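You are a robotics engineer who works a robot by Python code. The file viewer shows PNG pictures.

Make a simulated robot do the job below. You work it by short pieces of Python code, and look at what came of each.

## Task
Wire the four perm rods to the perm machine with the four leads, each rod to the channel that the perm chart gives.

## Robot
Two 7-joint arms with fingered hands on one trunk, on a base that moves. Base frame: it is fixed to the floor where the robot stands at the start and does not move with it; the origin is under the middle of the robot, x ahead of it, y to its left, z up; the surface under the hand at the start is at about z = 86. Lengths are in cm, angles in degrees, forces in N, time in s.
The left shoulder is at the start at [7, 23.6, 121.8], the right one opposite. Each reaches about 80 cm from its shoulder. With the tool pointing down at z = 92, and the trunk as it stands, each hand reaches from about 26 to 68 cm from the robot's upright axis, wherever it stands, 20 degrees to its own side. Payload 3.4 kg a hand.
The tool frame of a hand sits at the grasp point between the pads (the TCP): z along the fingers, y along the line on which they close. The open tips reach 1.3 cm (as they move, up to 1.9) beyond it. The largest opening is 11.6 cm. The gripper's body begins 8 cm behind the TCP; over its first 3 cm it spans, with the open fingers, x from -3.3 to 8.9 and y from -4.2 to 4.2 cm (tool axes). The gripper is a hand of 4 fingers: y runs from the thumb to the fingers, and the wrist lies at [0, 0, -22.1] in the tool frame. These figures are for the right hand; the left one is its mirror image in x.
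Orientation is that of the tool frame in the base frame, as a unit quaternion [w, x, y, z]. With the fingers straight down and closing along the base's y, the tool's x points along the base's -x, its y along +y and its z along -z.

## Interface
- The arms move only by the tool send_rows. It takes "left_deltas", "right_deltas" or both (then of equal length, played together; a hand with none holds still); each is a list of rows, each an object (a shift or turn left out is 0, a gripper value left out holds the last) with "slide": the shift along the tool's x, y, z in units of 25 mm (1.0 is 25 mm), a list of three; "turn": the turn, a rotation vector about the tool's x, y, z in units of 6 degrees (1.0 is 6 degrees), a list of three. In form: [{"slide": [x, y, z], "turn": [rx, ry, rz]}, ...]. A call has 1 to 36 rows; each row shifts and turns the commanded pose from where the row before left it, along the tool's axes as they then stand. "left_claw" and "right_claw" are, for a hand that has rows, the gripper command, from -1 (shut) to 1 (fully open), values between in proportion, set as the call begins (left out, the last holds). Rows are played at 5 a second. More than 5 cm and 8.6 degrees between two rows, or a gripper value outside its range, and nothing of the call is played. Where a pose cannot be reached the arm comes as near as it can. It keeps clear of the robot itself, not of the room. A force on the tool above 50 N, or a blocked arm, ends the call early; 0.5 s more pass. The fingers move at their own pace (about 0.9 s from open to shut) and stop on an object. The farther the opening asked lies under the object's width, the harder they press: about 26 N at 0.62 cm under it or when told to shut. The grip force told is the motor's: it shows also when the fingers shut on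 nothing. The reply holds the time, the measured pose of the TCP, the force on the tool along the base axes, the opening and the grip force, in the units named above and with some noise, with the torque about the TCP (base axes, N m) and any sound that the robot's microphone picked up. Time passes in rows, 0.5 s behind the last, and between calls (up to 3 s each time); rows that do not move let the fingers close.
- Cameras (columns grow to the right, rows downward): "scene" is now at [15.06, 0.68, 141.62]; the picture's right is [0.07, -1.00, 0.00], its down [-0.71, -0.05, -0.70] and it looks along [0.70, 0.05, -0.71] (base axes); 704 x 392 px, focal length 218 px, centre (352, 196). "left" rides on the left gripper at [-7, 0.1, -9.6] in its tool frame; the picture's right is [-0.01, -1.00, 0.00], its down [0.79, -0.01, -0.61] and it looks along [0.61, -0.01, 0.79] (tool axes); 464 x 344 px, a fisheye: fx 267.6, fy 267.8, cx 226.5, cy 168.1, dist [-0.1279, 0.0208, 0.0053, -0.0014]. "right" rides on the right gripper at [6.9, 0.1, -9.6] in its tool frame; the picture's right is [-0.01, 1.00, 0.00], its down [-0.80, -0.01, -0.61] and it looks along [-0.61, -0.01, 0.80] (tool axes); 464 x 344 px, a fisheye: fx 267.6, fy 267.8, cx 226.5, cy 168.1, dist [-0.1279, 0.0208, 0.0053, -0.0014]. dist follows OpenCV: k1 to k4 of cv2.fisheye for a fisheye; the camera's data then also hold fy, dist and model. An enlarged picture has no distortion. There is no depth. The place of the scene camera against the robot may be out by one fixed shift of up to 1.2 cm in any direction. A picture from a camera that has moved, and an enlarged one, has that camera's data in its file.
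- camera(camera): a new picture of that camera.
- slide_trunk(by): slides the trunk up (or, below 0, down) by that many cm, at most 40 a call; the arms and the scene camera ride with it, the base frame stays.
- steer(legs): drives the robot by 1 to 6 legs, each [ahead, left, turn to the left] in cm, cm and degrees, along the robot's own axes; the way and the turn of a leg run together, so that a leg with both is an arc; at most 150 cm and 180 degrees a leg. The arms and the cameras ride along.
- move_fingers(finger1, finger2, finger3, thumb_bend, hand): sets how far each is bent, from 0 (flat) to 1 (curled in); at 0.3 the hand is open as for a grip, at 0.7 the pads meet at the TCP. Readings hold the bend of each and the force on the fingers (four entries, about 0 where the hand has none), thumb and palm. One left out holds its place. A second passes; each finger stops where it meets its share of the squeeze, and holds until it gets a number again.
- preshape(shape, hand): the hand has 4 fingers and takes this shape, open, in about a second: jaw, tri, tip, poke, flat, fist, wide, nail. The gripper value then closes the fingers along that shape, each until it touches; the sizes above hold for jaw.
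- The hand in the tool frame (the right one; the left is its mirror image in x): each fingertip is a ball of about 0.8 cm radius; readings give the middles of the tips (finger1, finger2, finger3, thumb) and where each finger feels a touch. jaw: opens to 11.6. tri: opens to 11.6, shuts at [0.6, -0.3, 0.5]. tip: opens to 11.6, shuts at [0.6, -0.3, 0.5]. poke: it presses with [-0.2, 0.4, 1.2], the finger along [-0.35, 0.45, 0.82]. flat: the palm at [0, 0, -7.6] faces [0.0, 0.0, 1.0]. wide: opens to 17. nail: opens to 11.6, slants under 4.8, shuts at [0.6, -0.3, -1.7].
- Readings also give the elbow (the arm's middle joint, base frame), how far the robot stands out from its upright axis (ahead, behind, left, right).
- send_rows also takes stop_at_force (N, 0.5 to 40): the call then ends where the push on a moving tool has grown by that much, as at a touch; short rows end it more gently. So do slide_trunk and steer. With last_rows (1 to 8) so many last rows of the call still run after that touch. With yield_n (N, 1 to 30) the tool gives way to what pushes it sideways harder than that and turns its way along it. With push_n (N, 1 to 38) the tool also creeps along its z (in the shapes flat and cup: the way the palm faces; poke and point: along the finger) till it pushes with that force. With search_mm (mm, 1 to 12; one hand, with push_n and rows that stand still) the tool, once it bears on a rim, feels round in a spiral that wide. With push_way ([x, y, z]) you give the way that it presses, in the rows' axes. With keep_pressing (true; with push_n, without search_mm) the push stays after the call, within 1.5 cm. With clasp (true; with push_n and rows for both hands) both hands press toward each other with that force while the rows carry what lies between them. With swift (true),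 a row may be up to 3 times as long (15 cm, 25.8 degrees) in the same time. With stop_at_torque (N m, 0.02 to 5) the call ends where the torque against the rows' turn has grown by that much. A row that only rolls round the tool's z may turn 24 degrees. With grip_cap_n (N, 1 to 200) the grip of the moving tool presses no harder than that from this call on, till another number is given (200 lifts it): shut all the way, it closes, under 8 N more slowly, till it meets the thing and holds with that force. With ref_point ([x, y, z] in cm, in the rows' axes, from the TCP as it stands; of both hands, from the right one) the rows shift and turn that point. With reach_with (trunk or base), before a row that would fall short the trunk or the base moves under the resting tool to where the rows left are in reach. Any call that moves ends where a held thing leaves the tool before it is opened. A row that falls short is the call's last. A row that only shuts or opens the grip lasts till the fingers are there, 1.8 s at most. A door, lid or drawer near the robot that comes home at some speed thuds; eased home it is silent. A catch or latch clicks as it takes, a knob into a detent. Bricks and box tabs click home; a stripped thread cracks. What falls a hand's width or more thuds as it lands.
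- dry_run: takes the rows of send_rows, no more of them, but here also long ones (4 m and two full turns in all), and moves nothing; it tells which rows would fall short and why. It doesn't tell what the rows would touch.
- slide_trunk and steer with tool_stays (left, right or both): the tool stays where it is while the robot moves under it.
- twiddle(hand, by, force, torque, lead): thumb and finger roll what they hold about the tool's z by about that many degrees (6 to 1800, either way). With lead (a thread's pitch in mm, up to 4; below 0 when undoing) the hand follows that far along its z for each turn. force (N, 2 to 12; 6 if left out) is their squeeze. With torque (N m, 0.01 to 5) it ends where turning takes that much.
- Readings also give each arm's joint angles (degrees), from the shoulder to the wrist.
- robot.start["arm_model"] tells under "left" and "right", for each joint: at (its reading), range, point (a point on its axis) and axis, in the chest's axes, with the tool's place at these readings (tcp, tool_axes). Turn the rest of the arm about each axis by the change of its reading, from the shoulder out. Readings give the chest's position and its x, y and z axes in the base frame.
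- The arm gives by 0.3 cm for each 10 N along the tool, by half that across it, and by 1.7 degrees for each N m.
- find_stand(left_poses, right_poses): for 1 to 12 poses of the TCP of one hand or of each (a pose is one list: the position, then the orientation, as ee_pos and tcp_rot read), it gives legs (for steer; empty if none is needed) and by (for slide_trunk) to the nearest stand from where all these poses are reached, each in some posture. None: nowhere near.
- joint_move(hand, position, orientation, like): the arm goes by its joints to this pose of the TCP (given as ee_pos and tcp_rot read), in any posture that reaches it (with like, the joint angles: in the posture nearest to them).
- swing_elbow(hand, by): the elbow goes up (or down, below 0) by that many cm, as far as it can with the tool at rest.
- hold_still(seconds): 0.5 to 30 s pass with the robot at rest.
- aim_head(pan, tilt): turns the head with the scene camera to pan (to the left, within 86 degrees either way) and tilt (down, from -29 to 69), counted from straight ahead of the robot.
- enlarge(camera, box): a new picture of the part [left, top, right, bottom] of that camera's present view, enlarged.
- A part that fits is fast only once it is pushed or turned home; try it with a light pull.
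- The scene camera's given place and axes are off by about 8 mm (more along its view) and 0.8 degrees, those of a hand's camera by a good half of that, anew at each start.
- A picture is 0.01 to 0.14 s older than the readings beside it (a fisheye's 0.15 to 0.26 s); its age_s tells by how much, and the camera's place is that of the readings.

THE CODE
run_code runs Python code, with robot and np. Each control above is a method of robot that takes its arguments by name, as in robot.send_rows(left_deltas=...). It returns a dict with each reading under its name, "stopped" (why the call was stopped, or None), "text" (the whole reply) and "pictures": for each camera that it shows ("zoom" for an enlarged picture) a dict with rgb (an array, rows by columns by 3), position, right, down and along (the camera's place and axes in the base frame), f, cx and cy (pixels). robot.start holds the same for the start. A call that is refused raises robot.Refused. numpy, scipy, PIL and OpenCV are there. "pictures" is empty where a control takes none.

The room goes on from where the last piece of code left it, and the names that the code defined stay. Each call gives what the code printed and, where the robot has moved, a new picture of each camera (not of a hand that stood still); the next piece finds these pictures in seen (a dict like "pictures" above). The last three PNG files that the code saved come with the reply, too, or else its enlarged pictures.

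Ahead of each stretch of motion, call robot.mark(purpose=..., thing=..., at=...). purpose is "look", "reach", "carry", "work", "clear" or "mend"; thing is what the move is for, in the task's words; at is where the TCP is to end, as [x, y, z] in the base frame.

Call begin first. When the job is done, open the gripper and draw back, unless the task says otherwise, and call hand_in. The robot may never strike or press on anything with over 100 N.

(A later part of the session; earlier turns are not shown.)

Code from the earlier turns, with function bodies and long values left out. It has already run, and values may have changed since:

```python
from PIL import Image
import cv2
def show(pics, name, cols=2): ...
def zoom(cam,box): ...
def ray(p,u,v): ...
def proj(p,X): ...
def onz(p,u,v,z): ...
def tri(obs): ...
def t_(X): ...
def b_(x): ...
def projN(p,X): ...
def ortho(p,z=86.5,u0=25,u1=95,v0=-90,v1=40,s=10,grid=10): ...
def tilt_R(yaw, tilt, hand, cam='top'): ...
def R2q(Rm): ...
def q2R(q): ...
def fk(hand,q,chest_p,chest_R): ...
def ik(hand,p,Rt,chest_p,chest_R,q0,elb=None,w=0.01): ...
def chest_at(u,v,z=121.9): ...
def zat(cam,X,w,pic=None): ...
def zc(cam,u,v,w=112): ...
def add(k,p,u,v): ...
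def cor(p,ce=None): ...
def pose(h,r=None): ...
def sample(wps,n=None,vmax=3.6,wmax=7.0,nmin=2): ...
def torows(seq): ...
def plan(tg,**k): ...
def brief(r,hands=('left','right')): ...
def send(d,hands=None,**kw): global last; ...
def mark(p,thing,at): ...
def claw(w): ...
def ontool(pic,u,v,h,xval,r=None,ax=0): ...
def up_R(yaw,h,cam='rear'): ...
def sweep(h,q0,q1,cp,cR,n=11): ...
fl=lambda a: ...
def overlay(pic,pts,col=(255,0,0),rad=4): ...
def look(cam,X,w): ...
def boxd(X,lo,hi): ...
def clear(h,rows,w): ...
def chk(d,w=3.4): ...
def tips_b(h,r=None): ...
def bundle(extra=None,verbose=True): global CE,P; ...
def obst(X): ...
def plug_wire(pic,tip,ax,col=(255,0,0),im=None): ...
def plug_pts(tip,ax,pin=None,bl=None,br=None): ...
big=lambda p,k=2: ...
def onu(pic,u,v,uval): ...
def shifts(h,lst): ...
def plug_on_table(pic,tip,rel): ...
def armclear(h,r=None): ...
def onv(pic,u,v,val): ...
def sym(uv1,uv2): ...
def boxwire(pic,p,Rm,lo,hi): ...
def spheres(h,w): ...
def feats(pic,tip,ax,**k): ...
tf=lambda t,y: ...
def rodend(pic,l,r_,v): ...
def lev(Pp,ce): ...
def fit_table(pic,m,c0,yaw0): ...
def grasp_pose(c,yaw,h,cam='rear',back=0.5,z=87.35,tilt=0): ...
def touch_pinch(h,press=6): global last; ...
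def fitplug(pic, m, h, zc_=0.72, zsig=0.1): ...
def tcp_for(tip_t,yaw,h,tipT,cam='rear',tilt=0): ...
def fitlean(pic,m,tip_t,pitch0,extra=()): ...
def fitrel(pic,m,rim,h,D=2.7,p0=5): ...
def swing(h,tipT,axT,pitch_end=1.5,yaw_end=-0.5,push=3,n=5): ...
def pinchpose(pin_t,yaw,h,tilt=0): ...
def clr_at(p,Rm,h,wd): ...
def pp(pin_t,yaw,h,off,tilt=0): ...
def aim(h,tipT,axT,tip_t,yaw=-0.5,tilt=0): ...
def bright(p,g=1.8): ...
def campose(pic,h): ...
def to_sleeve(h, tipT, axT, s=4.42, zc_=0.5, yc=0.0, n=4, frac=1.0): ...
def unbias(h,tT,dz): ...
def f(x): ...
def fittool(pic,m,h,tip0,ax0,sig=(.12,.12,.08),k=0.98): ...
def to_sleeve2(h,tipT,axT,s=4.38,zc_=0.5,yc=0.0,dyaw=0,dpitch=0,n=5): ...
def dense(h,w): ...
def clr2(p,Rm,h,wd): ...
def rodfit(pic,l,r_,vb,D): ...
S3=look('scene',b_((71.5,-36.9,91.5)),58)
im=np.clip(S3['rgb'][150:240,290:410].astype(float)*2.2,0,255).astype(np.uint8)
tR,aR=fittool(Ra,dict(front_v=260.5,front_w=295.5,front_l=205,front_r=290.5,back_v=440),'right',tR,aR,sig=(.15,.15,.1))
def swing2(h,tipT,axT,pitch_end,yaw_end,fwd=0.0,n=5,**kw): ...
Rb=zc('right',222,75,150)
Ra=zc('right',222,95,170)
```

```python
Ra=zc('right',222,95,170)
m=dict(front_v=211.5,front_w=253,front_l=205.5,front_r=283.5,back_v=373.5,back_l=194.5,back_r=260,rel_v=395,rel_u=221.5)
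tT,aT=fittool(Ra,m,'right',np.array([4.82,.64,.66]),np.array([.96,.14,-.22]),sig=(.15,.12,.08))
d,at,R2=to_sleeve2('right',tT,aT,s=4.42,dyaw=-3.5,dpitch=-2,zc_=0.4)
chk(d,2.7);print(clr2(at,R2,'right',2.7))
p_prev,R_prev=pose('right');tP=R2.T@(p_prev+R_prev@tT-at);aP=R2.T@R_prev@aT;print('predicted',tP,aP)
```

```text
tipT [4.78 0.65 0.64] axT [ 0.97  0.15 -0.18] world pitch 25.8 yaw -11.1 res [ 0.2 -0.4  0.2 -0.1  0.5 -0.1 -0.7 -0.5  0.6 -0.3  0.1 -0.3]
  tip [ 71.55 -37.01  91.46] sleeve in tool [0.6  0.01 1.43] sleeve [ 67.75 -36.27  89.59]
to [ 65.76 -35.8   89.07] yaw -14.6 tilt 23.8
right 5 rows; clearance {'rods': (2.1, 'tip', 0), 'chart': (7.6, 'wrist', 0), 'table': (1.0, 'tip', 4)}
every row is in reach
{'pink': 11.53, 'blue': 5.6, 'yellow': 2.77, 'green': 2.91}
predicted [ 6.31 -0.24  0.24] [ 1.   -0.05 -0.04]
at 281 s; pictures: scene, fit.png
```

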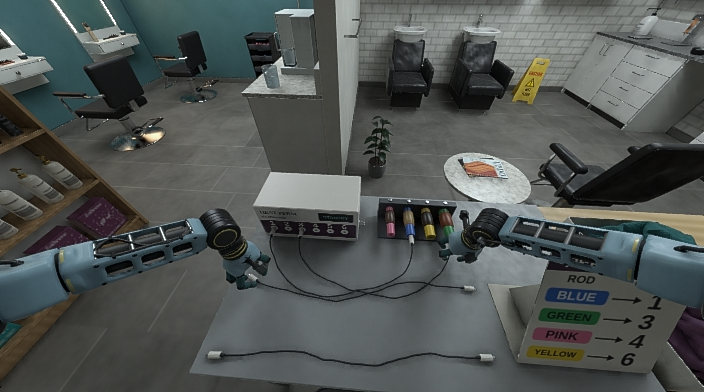

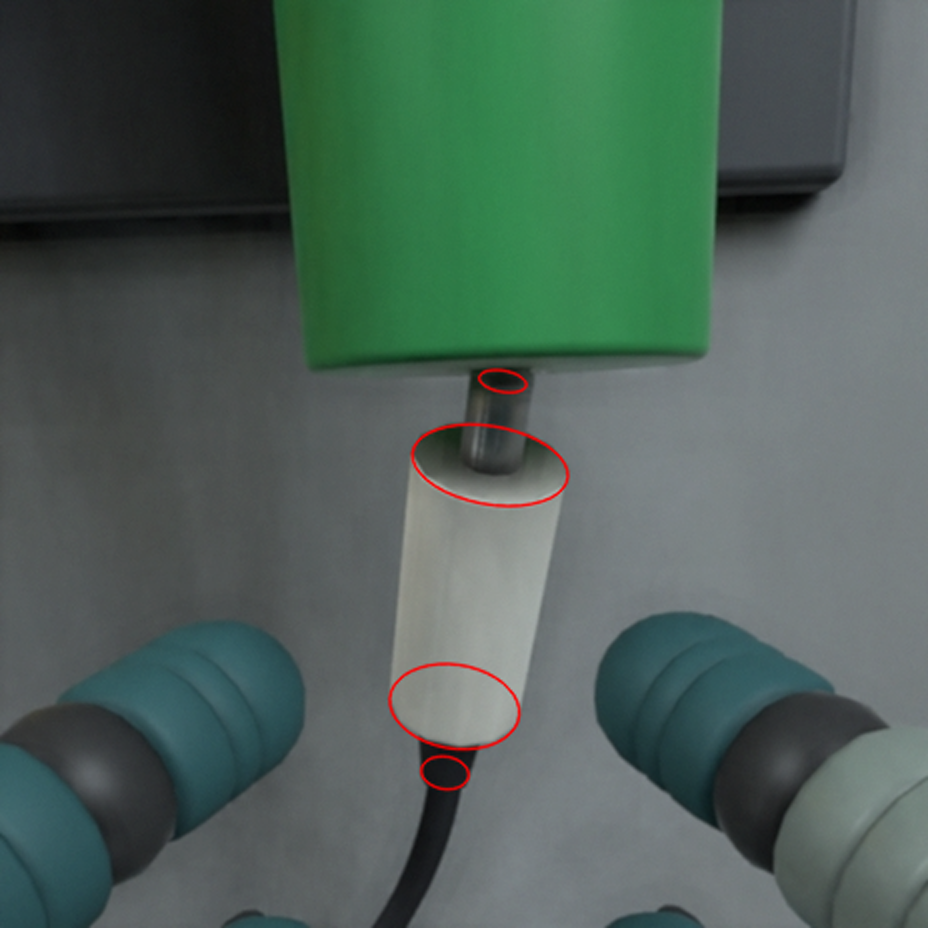

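```python
Rmid=tilt_R(-12.5,17.5,'right','top');pin0=p_prev+R_prev@np.array([1.9,0,.5]);pin2=at+R2@np.array([1.9,0,.5])
pm=pin0+(pin2-pin0)*.3-Rmid@np.array([1.9,0,.5])
d=plan({'right':[(pm,Rmid),(at,R2)]},n=6)
mark('reach','lead plug sleeve at the green rod',at)
r=send(d,right_claw=claw(3.05))
Rc=zc('right',218,85,170);show([big(Rc,2)],'b.png',1)
```

```text
t 282.9 stopped None
right tcp [ 65.79 -35.7   89.22] z [ 0.39 -0.1  -0.92] y [-0.26 -0.97  0.  ] F [0.1  0.28 0.4 ] T [ 0.02  0.02 -0.01] w 2.96 grip 0.1
   tips [[1.96, 2.31, 0.53], [-1.93, 2.3, 0.51], [-1.99, -2.45, 0.42], [1.88, -2.28, 0.49]] ff [0.0, 0.1, 0.0, 0.0, 0.0, 0.1] bend [0.6, 0.6, 0.59, 0.6]
   q [76.1, 51.8, -114.3, 97.9, -134.3, 51.1, -5.6] elbow [ 39.57 -51.76 126.8 ]
  | right joints allow a turn about the tool's z of: [220.0, -180.0]
  | chest position: [16.57, -2.72, 132.57]
  | stops so far: 1, the hardest at 54 N
at 283 s; pictures: scene, right, b.png
```

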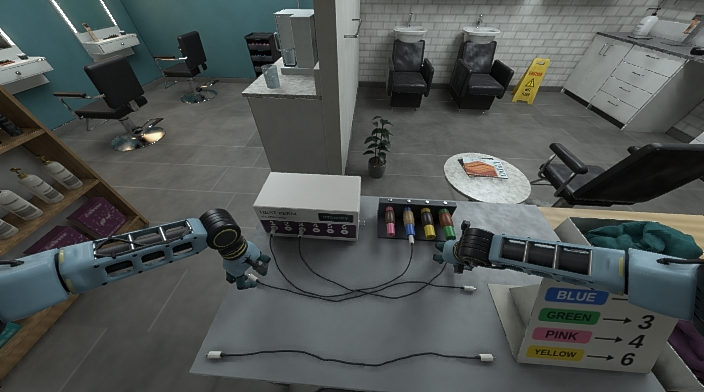

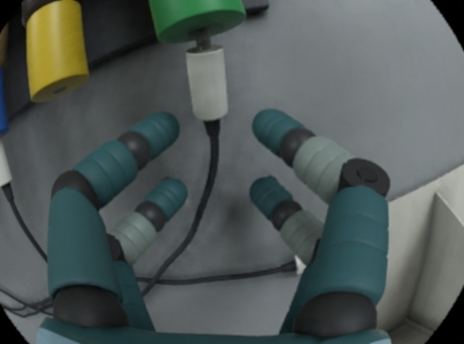

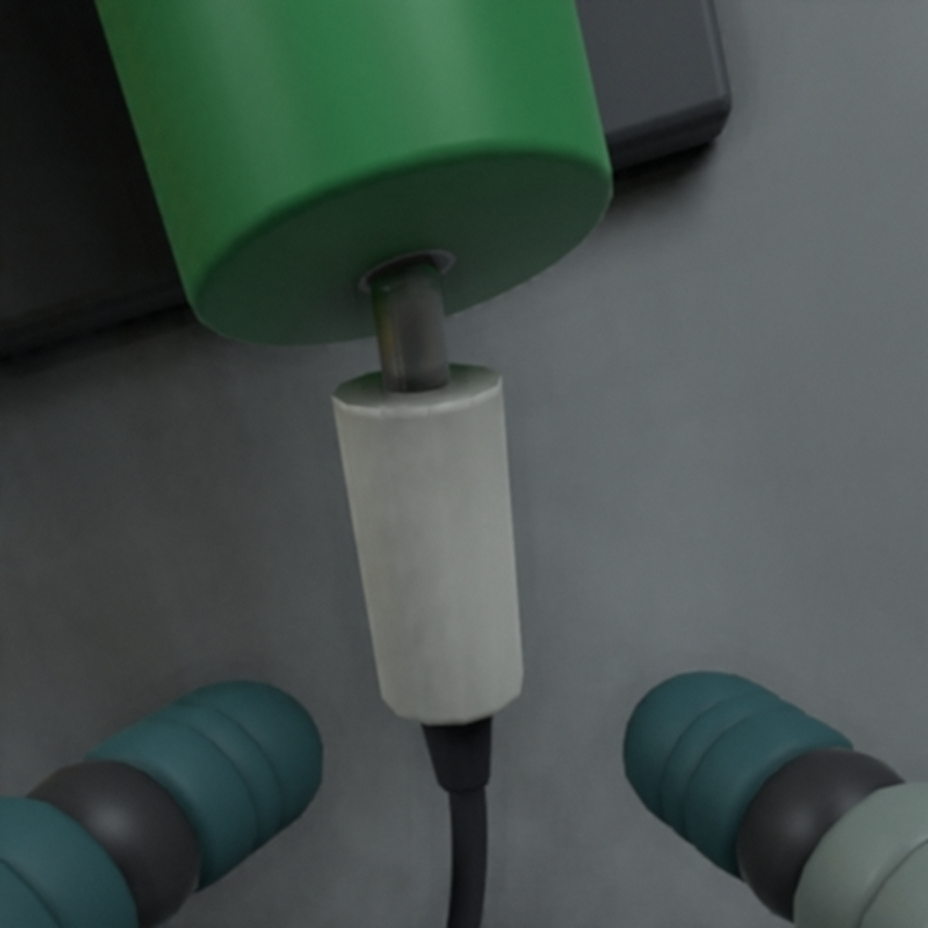

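```python
Rc=zc('right',218,85,170)
m=dict(front_v=181.5,front_w=207,front_l=166,front_r=251.5,back_v=362.5,back_l=190.5,back_r=261.5,rel_v=396,rel_u=232)
tT,aT=fittool(Rc,m,'right',tP,aP,sig=(.2,.2,.12))
_=fittool(Rc,m,'right',tP,aP,sig=(1,1,1))
```

```text
tipT [ 6.11 -0.3   0.25] axT [ 1.   -0.05 -0.06] world pitch 27.2 yaw -11.4 res [-0.1 -0.4  0.2 -0.2  1.1  0.5  0.1 -0.7 -0.4 -1.  -0.3  0.1]
  tip [ 71.36 -36.88  91.46] sleeve in tool [ 1.82 -0.07  0.52] sleeve [ 67.61 -36.13  89.5 ]
tipT [ 6.11 -0.3   0.26] axT [ 1.   -0.05 -0.06] world pitch 27.1 yaw -11.4 res [ 0.1 -0.4  0.2 -0.3  1.   0.5  0.  -0.7 -0.4 -0.2 -0.1  0. ]
  tip [ 71.36 -36.88  91.45] sleeve in tool [ 1.82 -0.07  0.52] sleeve [ 67.61 -36.13  89.49]
at 283 s; pictures: fit.png
```

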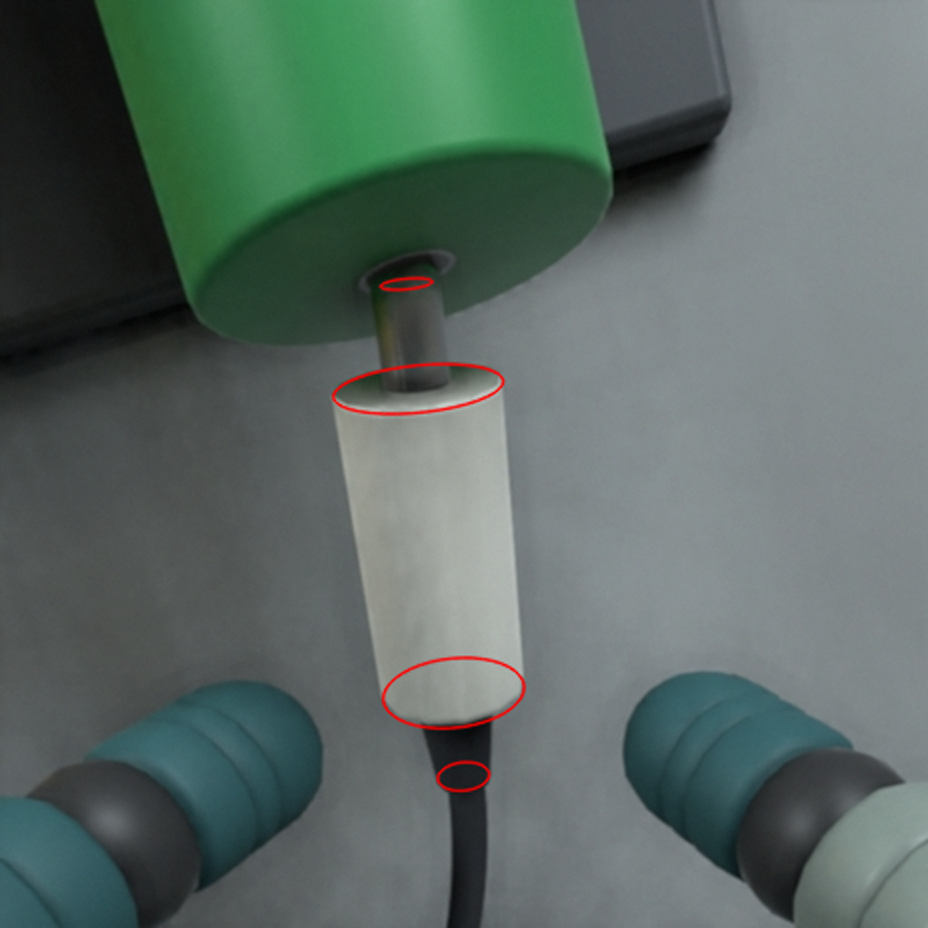

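```python
r=send({'right_deltas':[{'slide':fl(np.array([-.07,-.02,.06])/2.5)}]*2})
last=r=robot.move_fingers(finger1=0.69,thumb_bend=0.69,hand='right');brief(r,['right'])
Rc=zc('right',218,85,170);show([big(Rc,2)],'b.png',1)
```

```text
t 283.5 stopped None
right tcp [ 65.58 -35.71  89.13] z [ 0.39 -0.1  -0.92] y [-0.25 -0.97  0.  ] F [-1.14  0.08  0.8 ] T [ 0.02  0.02 -0.01] w 2.96 grip 0.0
   tips [[1.96, 2.31, 0.53], [-1.93, 2.3, 0.51], [-1.99, -2.45, 0.42], [1.88, -2.28, 0.49]] ff [0.1, 0.0, 0.1, 0.0, 0.1, 0.1] bend [0.6, 0.6, 0.59, 0.6]
   q [75.8, 51.6, -114.2, 97.9, -134.7, 51.1, -5.2] elbow [ 39.55 -51.78 126.73]
  | right joints allow a turn about the tool's z of: [220.0, -180.0]
  | chest position: [16.59, -2.71, 132.57]
  | stops so far: 1, the hardest at 54 N
t 284.8 stopped None
right tcp [ 65.55 -35.7   89.11] z [ 0.39 -0.1  -0.92] y [-0.25 -0.97  0.  ] F [-0.07 -0.51  0.  ] T [ 0.02  0.   -0.02] w 0.4 grip 1.0
   tips [[1.85, 0.83, 0.42], [-1.93, 2.3, 0.51], [-1.99, -2.45, 0.42], [1.92, -0.98, 0.42]] ff [1.3, 0.1, 0.0, 0.1, 1.3, 0.0] bend [0.7, 0.6, 0.59, 0.68]
   q [75.8, 51.6, -114.3, 97.9, -134.7, 51.1, -5.2] elbow [ 39.55 -51.78 126.73]
  | left_mean force: [0.06, -0.06, 0.1]
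  | right_mean force: [-0.09, -0.11, -0.05]
  | right_touch: [[1.83, 0.2, 0.14], -, -, [2.03, -0.37, 0.22]]
  | chest position: [16.58, -2.71, 132.57]
  | stops so far: 1, the hardest at 54 N
at 285 s; pictures: scene, right, b.png
```

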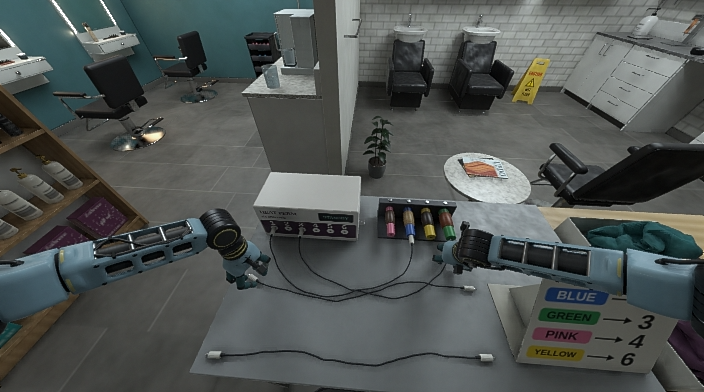

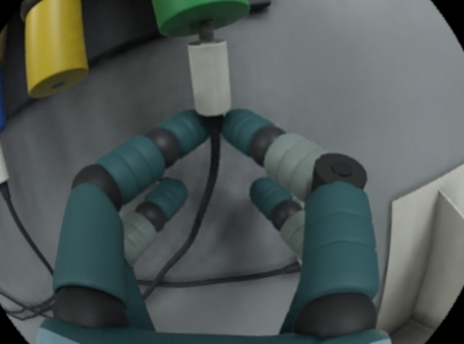

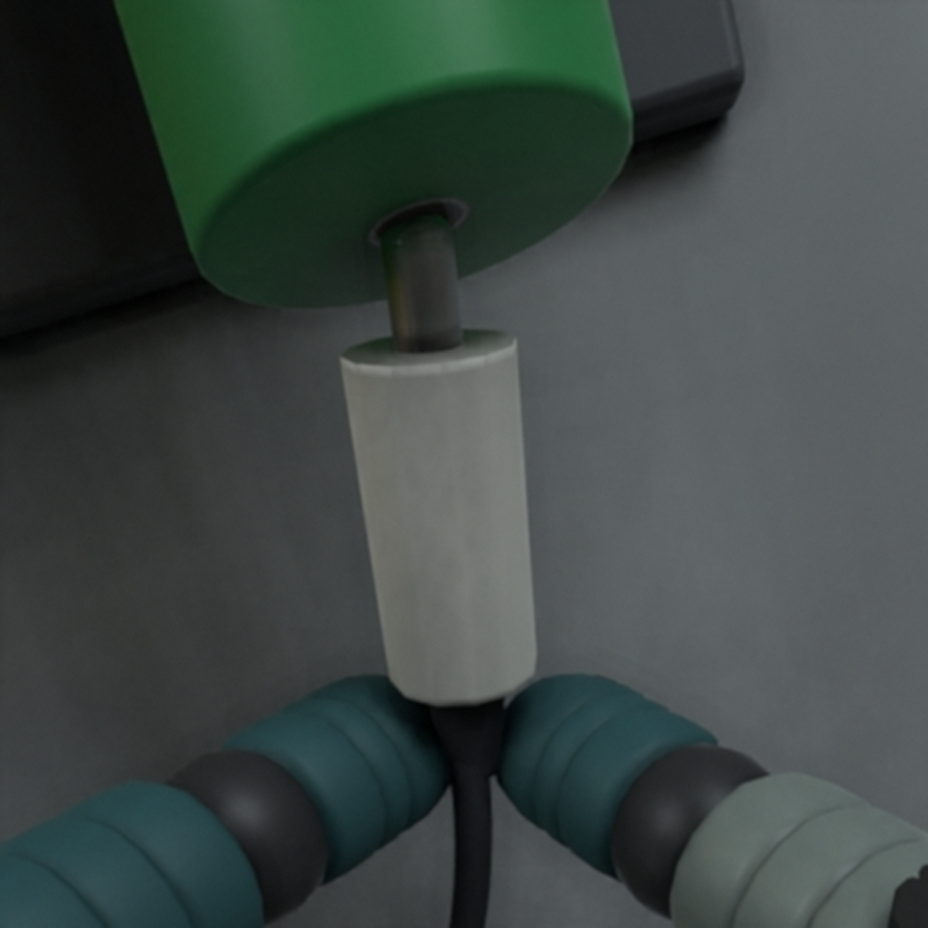

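```python
Rd=zc('right',218,85,170)
m=dict(front_v=164.5,front_w=183.5,front_l=170.5,front_r=258.5,back_v=353,back_l=195,back_r=268.5,rel_v=389,rel_u=236)
tT3,aT3=fittool(Rd,m,'right',tT+np.array([.14,.04,-.12]),aT,sig=(.3,.3,.2))
```

```text
tipT [ 6.42 -0.18  0.18] axT [ 1.   -0.05 -0.01] world pitch 24.5 yaw -11.4 res [-0.1 -0.   0.1 -0.   0.2 -0.1 -0.4 -0.   0.4  0.6  0.3  0.3]
  tip [ 71.57 -36.93  91.54] sleeve in tool [2.13 0.04 0.24] sleeve [ 67.73 -36.15  89.76]
at 285 s; pictures: fit.png
```

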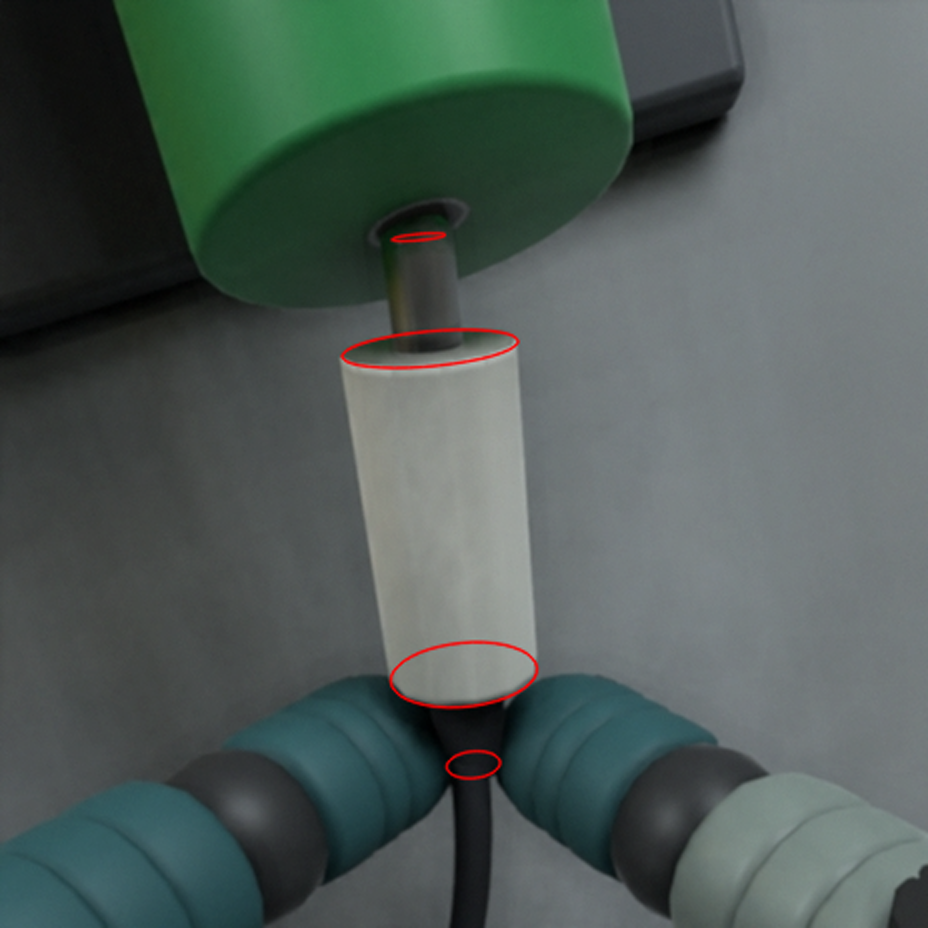

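```python
r=send({'right_deltas':[{},{'slide':fl(np.array([.04,0,-.085])/2.5)},{'slide':fl(np.array([.04,0,-.085])/2.5)}]},right_claw=claw(2.6))
Rc=zc('right',218,85,170);show([big(Rc,2)],'b.png',1)
```

```text
t 286.0 stopped None
right tcp [ 65.59 -35.77  89.09] z [ 0.39 -0.1  -0.92] y [-0.25 -0.97  0.  ] F [-0.04 -0.73  0.1 ] T [ 0.02  0.02 -0.04] w 2.63 grip 0.1
   tips [[1.86, 2.1, 0.49], [-1.98, 2.05, 0.5], [-1.91, -2.07, 0.49], [1.83, -2.06, 0.55]] ff [0.1, 0.0, 0.1, 0.0, 0.0, 0.0] bend [0.61, 0.61, 0.61, 0.61]
   q [75.9, 51.8, -114.2, 98.1, -134.5, 51.1, -5.5] elbow [ 39.49 -51.6  126.61]
  | right joints allow a turn about the tool's z of: [220.0, -180.0]
  | chest position: [16.59, -2.71, 132.57]
  | stops so far: 1, the hardest at 54 N
at 286 s; pictures: scene, right, b.png
```

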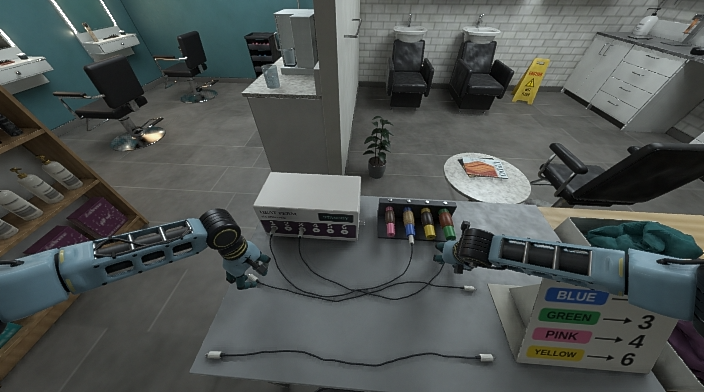

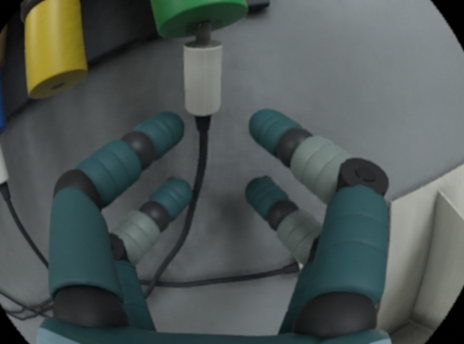

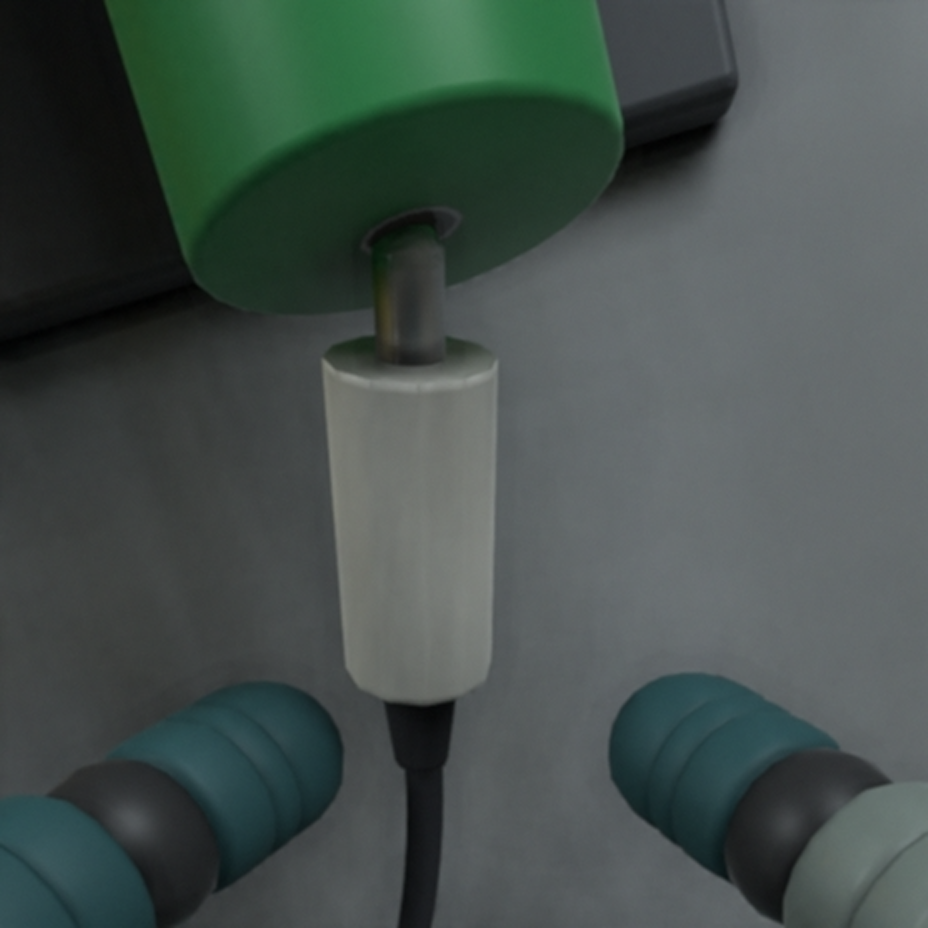

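```python
Rc=zc('right',218,85,170)
m=dict(front_v=167.5,front_w=194.5,front_l=161,front_r=249.5,back_v=352.5,back_l=173,back_r=245,rel_v=386,rel_u=210.5)
tT,aT=fittool(Rc,m,'right',np.array([6.35,-.25,.28]),aT,sig=(.3,.3,.12))
```

```text
tipT [ 6.33 -0.23  0.2 ] axT [ 0.99  0.06 -0.09] world pitch 28.9 yaw -18.2 res [ 0.3 -0.5  0.6 -0.6  0.9  0.2 -0.2 -0.8 -0.1 -0.1  0.1 -0.7]
  tip [ 71.41 -36.89  91.57] sleeve in tool [ 2.05 -0.47  0.6 ] sleeve [ 67.83 -35.71  89.49]
at 286 s; pictures: fit.png
```

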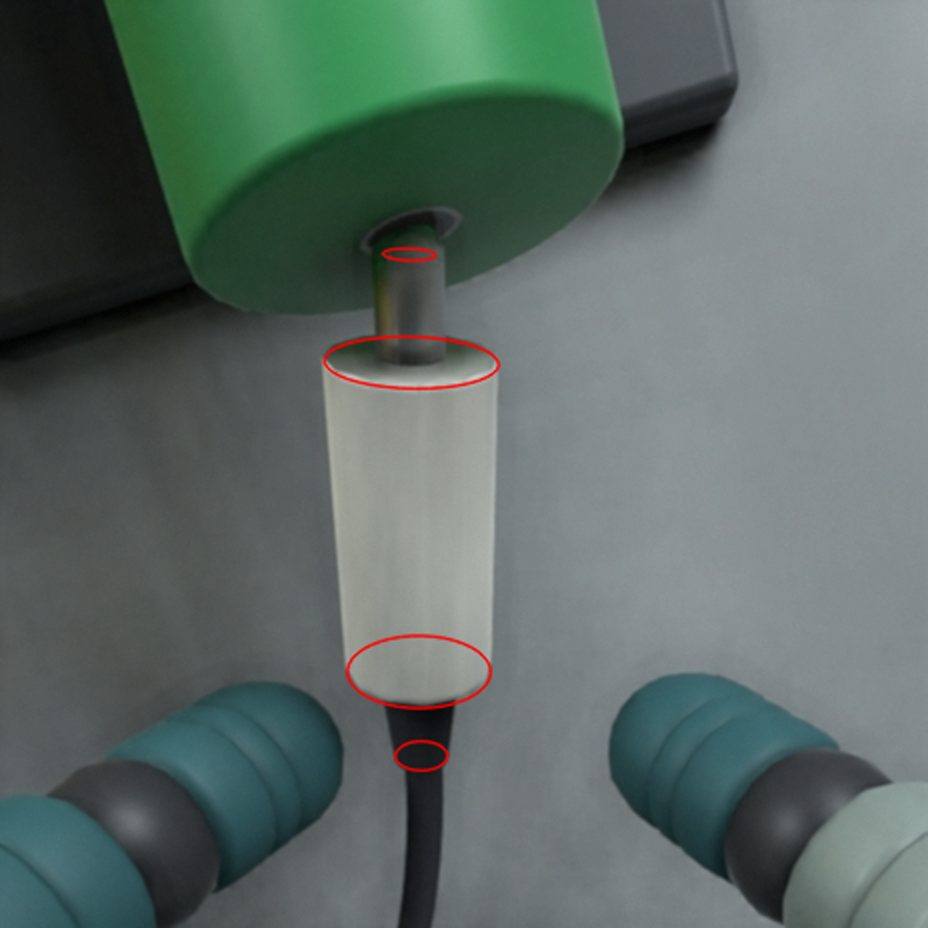

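```python
r=send({'right_deltas':[{'slide':fl(np.array([.02,-.2,0])/2.5)}]*2})
last=r=robot.move_fingers(finger1=0.695,thumb_bend=0.695,hand='right');brief(r,['right'])
Rc=zc('right',218,85,170);show([big(Rc,2)],'b.png',1)
```

```text
t 286.7 stopped None
right tcp [ 65.83 -35.34  89.21] z [ 0.39 -0.1  -0.92] y [-0.25 -0.97  0.  ] F [ 0.37 -0.45  0.2 ] T [-0.02  0.01 -0.02] w 2.63 grip 0.1
   tips [[1.86, 2.1, 0.49], [-1.98, 2.05, 0.5], [-1.91, -2.07, 0.49], [1.83, -2.06, 0.55]] ff [0.0, 0.1, 0.1, 0.0, 0.0, 0.1] bend [0.61, 0.61, 0.61, 0.61]
   q [75.8, 51.0, -114.0, 97.7, -134.4, 51.5, -5.2] elbow [ 39.84 -51.5  126.6 ]
  | right joints allow a turn about the tool's z of: [220.0, -180.0]
  | chest position: [16.59, -2.7, 132.57]
  | stops so far: 1, the hardest at 54 N
t 288.1 stopped None
right tcp [ 65.81 -35.34  89.21] z [ 0.39 -0.1  -0.92] y [-0.25 -0.97  0.  ] F [-0.22  0.29  0.  ] T [ 0.01  0.01 -0.01] w 0.42 grip 1.0
   tips [[1.88, 0.83, 0.44], [-1.98, 2.05, 0.5], [-1.91, -2.07, 0.49], [1.88, -1.03, 0.52]] ff [0.6, 0.0, 0.1, 0.0, 0.7, 0.0] bend [0.69, 0.61, 0.61, 0.69]
   q [75.8, 51.0, -114.0, 97.7, -134.4, 51.5, -5.2] elbow [ 39.84 -51.5  126.6 ]
  | left_mean force: [-0.22, 0.16, -0.21]
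  | right_mean force: [0.06, 0.07, 0.18]
  | right_touch: [[1.93, 0.3, 0.75], -, -, [2.08, -0.25, 0.72]]
  | chest position: [16.58, -2.71, 132.57]
  | stops so far: 1, the hardest at 54 N
at 288 s; pictures: scene, right, b.png
```

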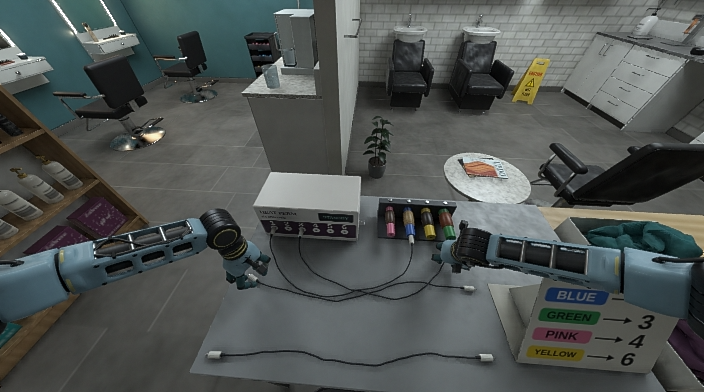

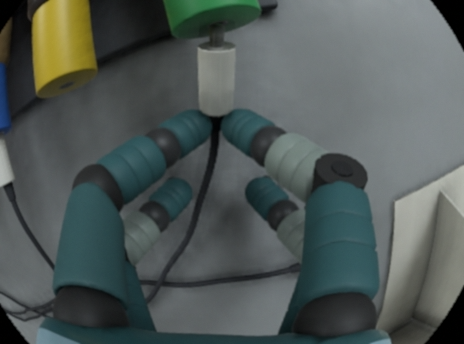

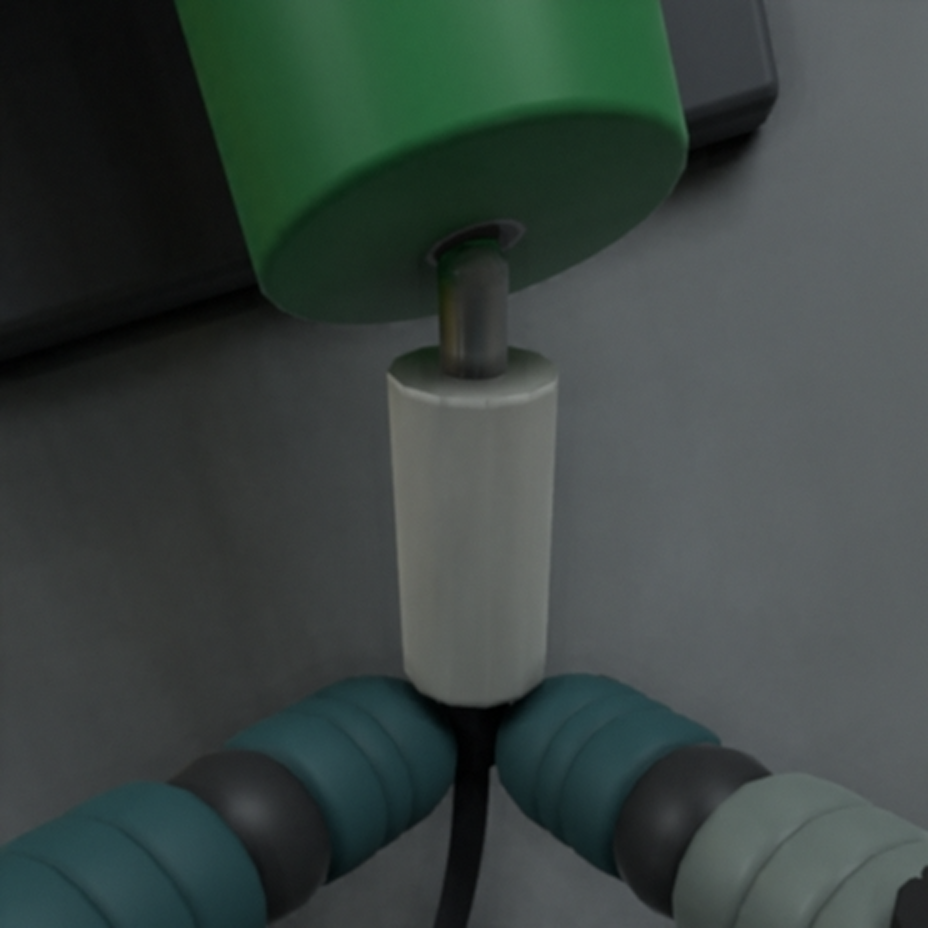

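```python
last=r=robot.move_fingers(finger1=0.668,thumb_bend=0.668,hand='right');brief(r,['right'])
r=send({'right_deltas':[{'slide':fl(np.array([0,0,.07])/2.5)}]*2})
Rc=zc('right',218,85,170);show([big(Rc,2)],'b.png',1)
```

```text
t 289.1 stopped None
right tcp [ 65.83 -35.34  89.22] z [ 0.39 -0.1  -0.92] y [-0.25 -0.97  0.  ] F [0.38 0.18 0.  ] T [ 0.03 -0.02 -0.01] w 1.35 grip 0.1
   tips [[1.92, 1.37, 0.46], [-1.98, 2.05, 0.5], [-1.91, -2.07, 0.49], [1.91, -1.4, 0.42]] ff [0.1, 0.0, 0.0, 0.0, 0.0, 0.1] bend [0.66, 0.61, 0.61, 0.65]
   q [75.8, 51.0, -114.0, 97.7, -134.4, 51.5, -5.2] elbow [ 39.84 -51.5  126.6 ]
  | left_mean force: [0.14, -0.05, -0.03]
  | right_mean force: [0.22, 0.07, 0.11]
  | chest position: [16.59, -2.71, 132.57]
  | stops so far: 1, the hardest at 54 N
t 289.6 stopped None
right tcp [ 65.83 -35.34  89.21] z [ 0.39 -0.1  -0.92] y [-0.25 -0.97  0.  ] F [1.31 0.71 0.4 ] T [ 0.03 -0.02  0.03] w 1.26 grip 0.0
   tips [[1.92, 1.37, 0.46], [-1.98, 2.05, 0.5], [-1.91, -2.07, 0.49], [1.84, -1.44, 0.44]] ff [0.0, 0.0, 0.0, 0.1, 0.1, 0.0] bend [0.66, 0.61, 0.61, 0.65]
   q [75.8, 51.0, -114.0, 97.7, -134.4, 51.5, -5.2] elbow [ 39.84 -51.5  126.6 ]
  | right joints allow a turn about the tool's z of: [220.0, -180.0]
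  | chest position: [16.59, -2.71, 132.57]
  | stops so far: 1, the hardest at 54 N
at 290 s; pictures: scene, right, b.png
```

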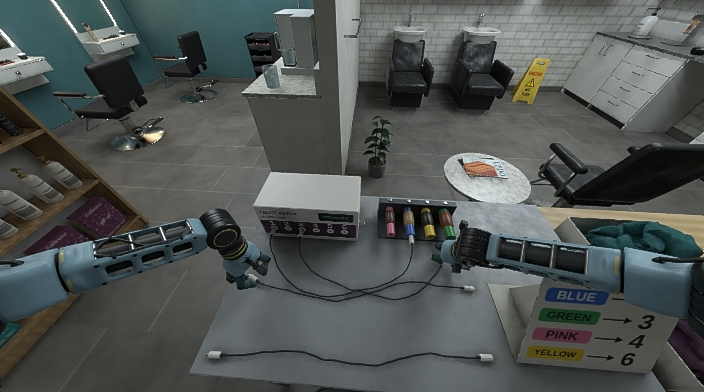

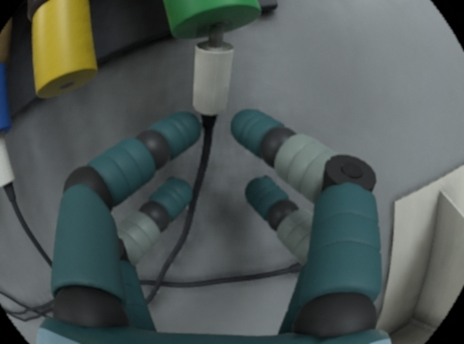

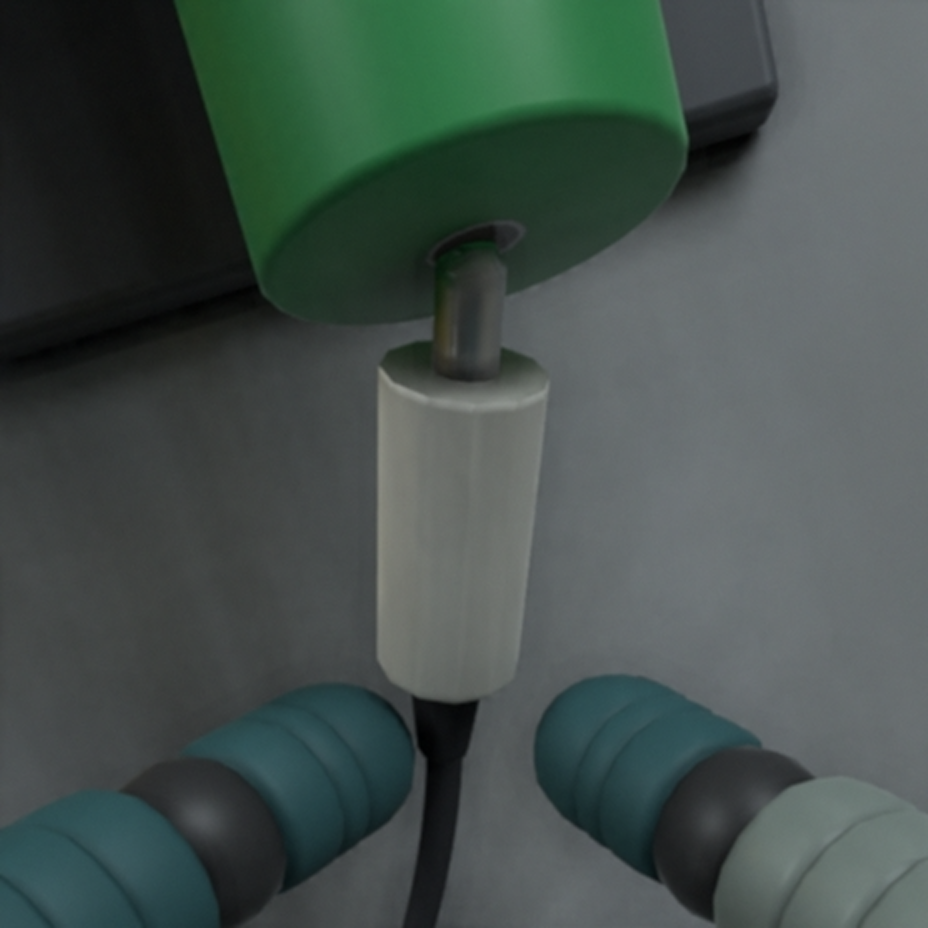

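```python
Rc=zc('right',218,85,170);show([big(Rc,2)],'b.png',1)
m=dict(front_v=170.5,front_w=203.5,front_l=188.5,front_r=275,back_v=351,back_l=188.5,back_r=258.5,rel_v=380.5,rel_u=221.5)
tT,aT=fittool(Rc,m,'right',np.array([6.28,.2,.22]),aT,sig=(.3,.3,.1))
```

```text
tipT [6.19 0.21 0.24] axT [ 0.98  0.11 -0.16] world pitch 32.5 yaw -22.0 res [-0.4 -0.2  0.5 -0.5  1.1  0.1 -0.2 -0.6  0.1 -0.3  0.   0.2]
  tip [ 71.39 -36.89  91.36] sleeve in tool [ 1.97 -0.26  0.91] sleeve [ 68.03 -35.53  89.05]
at 290 s; pictures: b.png, fit.png
```

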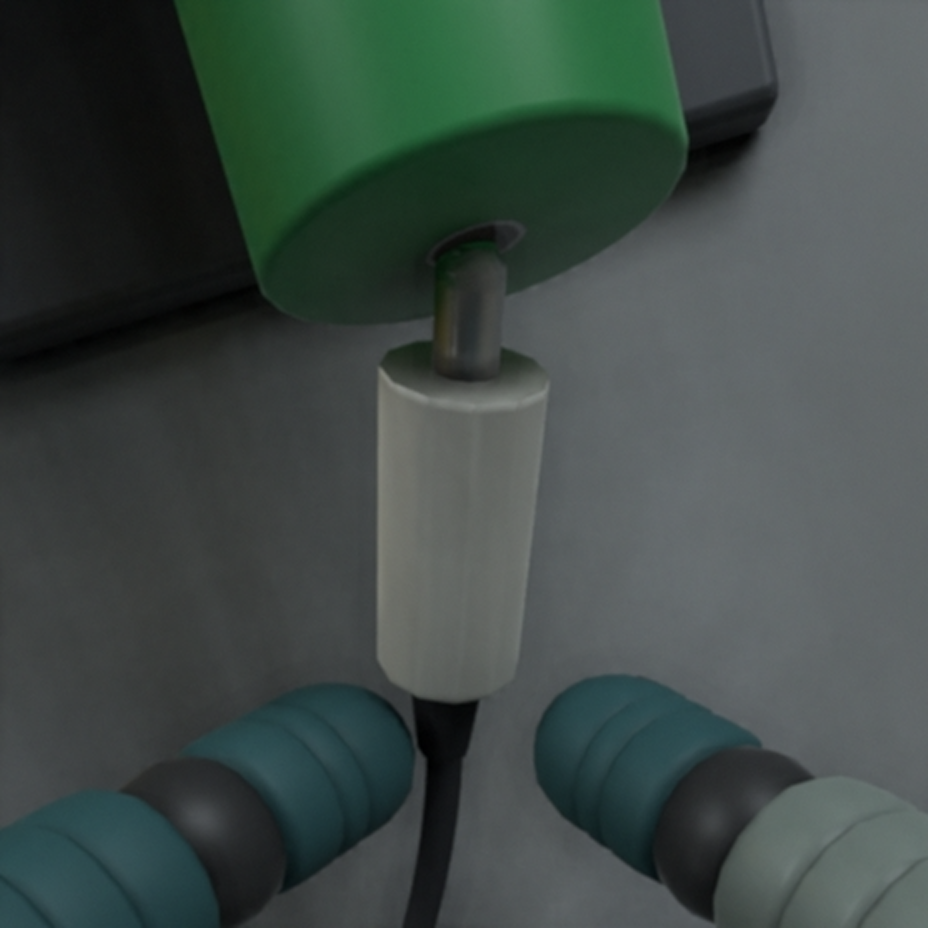

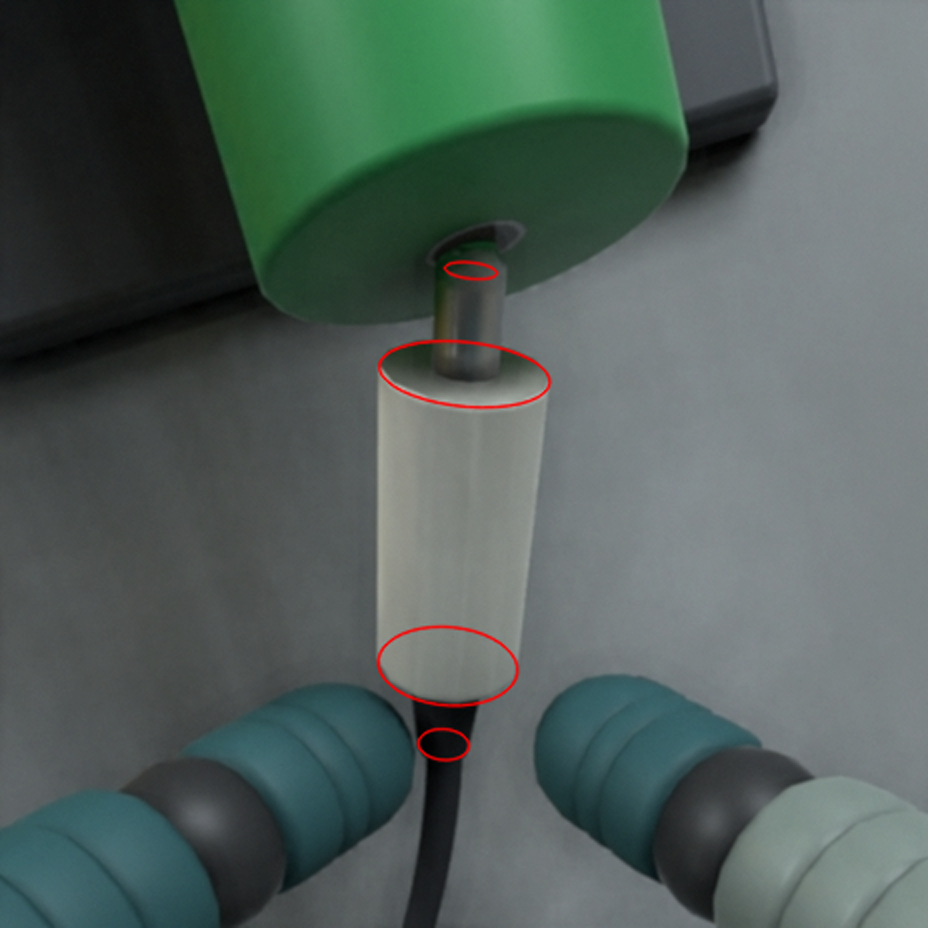

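```python
r=send({'right_deltas':[{'slide':fl(np.array([0,-.1,.1])/2.5),'turn':[0,0,.4]},{'slide':fl(np.array([-.02,-.1,.15])/2.5),'turn':[0,0,.4]},{'slide':fl(np.array([-.02,-.08,.15])/2.5),'turn':[0,0,.2]},{}]},ref_point=[1.9,0,.5])
Rc=zc('right',218,85,170);show([big(Rc,2)],'b.png',1)
```

```text
t 290.6 stopped None
right tcp [ 66.24 -34.96  88.82] z [ 0.39 -0.1  -0.92] y [-0.34 -0.94 -0.04] F [ 0.31 -0.32 -0.5 ] T [-0.03  0.02  0.01] w 1.26 grip 0.0
   tips [[1.92, 1.37, 0.46], [-1.98, 2.05, 0.5], [-1.91, -2.07, 0.49], [1.84, -1.44, 0.44]] ff [0.0, 0.0, 0.0, 0.0, 0.1, 0.0] bend [0.66, 0.61, 0.61, 0.65]
   q [74.1, 50.3, -112.3, 96.5, -134.9, 51.3, 0.4] elbow [ 40.07 -51.33 126.22]
  | right joints allow a turn about the tool's z of: [210.0, -190.0]
  | chest position: [16.6, -2.69, 132.57]
  | stops so far: 1, the hardest at 54 N
at 291 s; pictures: scene, right, b.png
```

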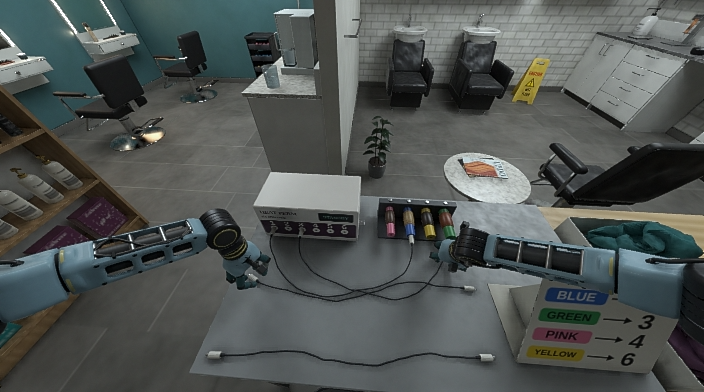

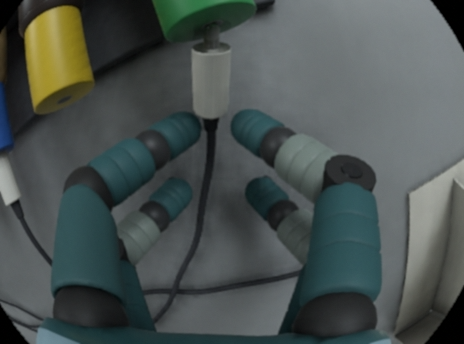

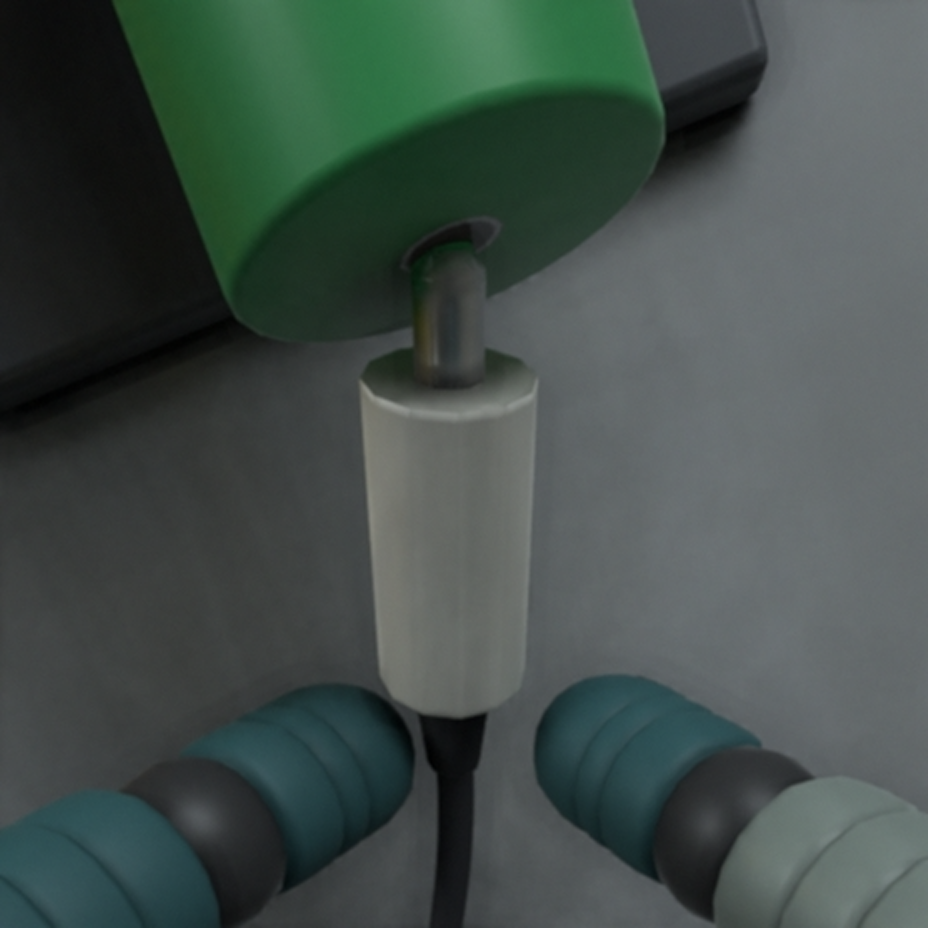

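```python
Rc=zc('right',218,85,170)
m=dict(front_v=173.5,front_w=208,front_l=179.5,front_r=269.5,back_v=359.5,back_l=189.5,back_r=262,rel_v=388,rel_u=227.5)
tT,aT=fittool(Rc,m,'right',np.array([6.22,.03,-.18]),aT,sig=(.3,.3,.1))
_=fittool(Rc,m,'right',np.array([6.22,.03,-.18]),aT,sig=(1,1,1))
```

```text
tipT [ 6.22  0.05 -0.16] axT [ 0.98  0.05 -0.17] world pitch 33.1 yaw -25.0 res [-0.5 -0.   0.5 -0.6  0.8  0.7 -0.1 -0.3 -0.5 -0.   0.1  0.2]
  tip [ 71.37 -36.99  91.4 ] sleeve in tool [ 1.98 -0.16  0.56] sleeve [ 68.1  -35.47  89.05]
tipT [ 6.21  0.05 -0.15] axT [ 0.98  0.05 -0.17] world pitch 33.0 yaw -25.0 res [-0.4 -0.1  0.5 -0.6  0.8  0.7 -0.1 -0.3 -0.5 -0.   0.   0. ]
  tip [ 71.37 -36.99  91.39] sleeve in tool [ 1.98 -0.16  0.57] sleeve [ 68.1  -35.47  89.04]
at 291 s; pictures: fit.png
```

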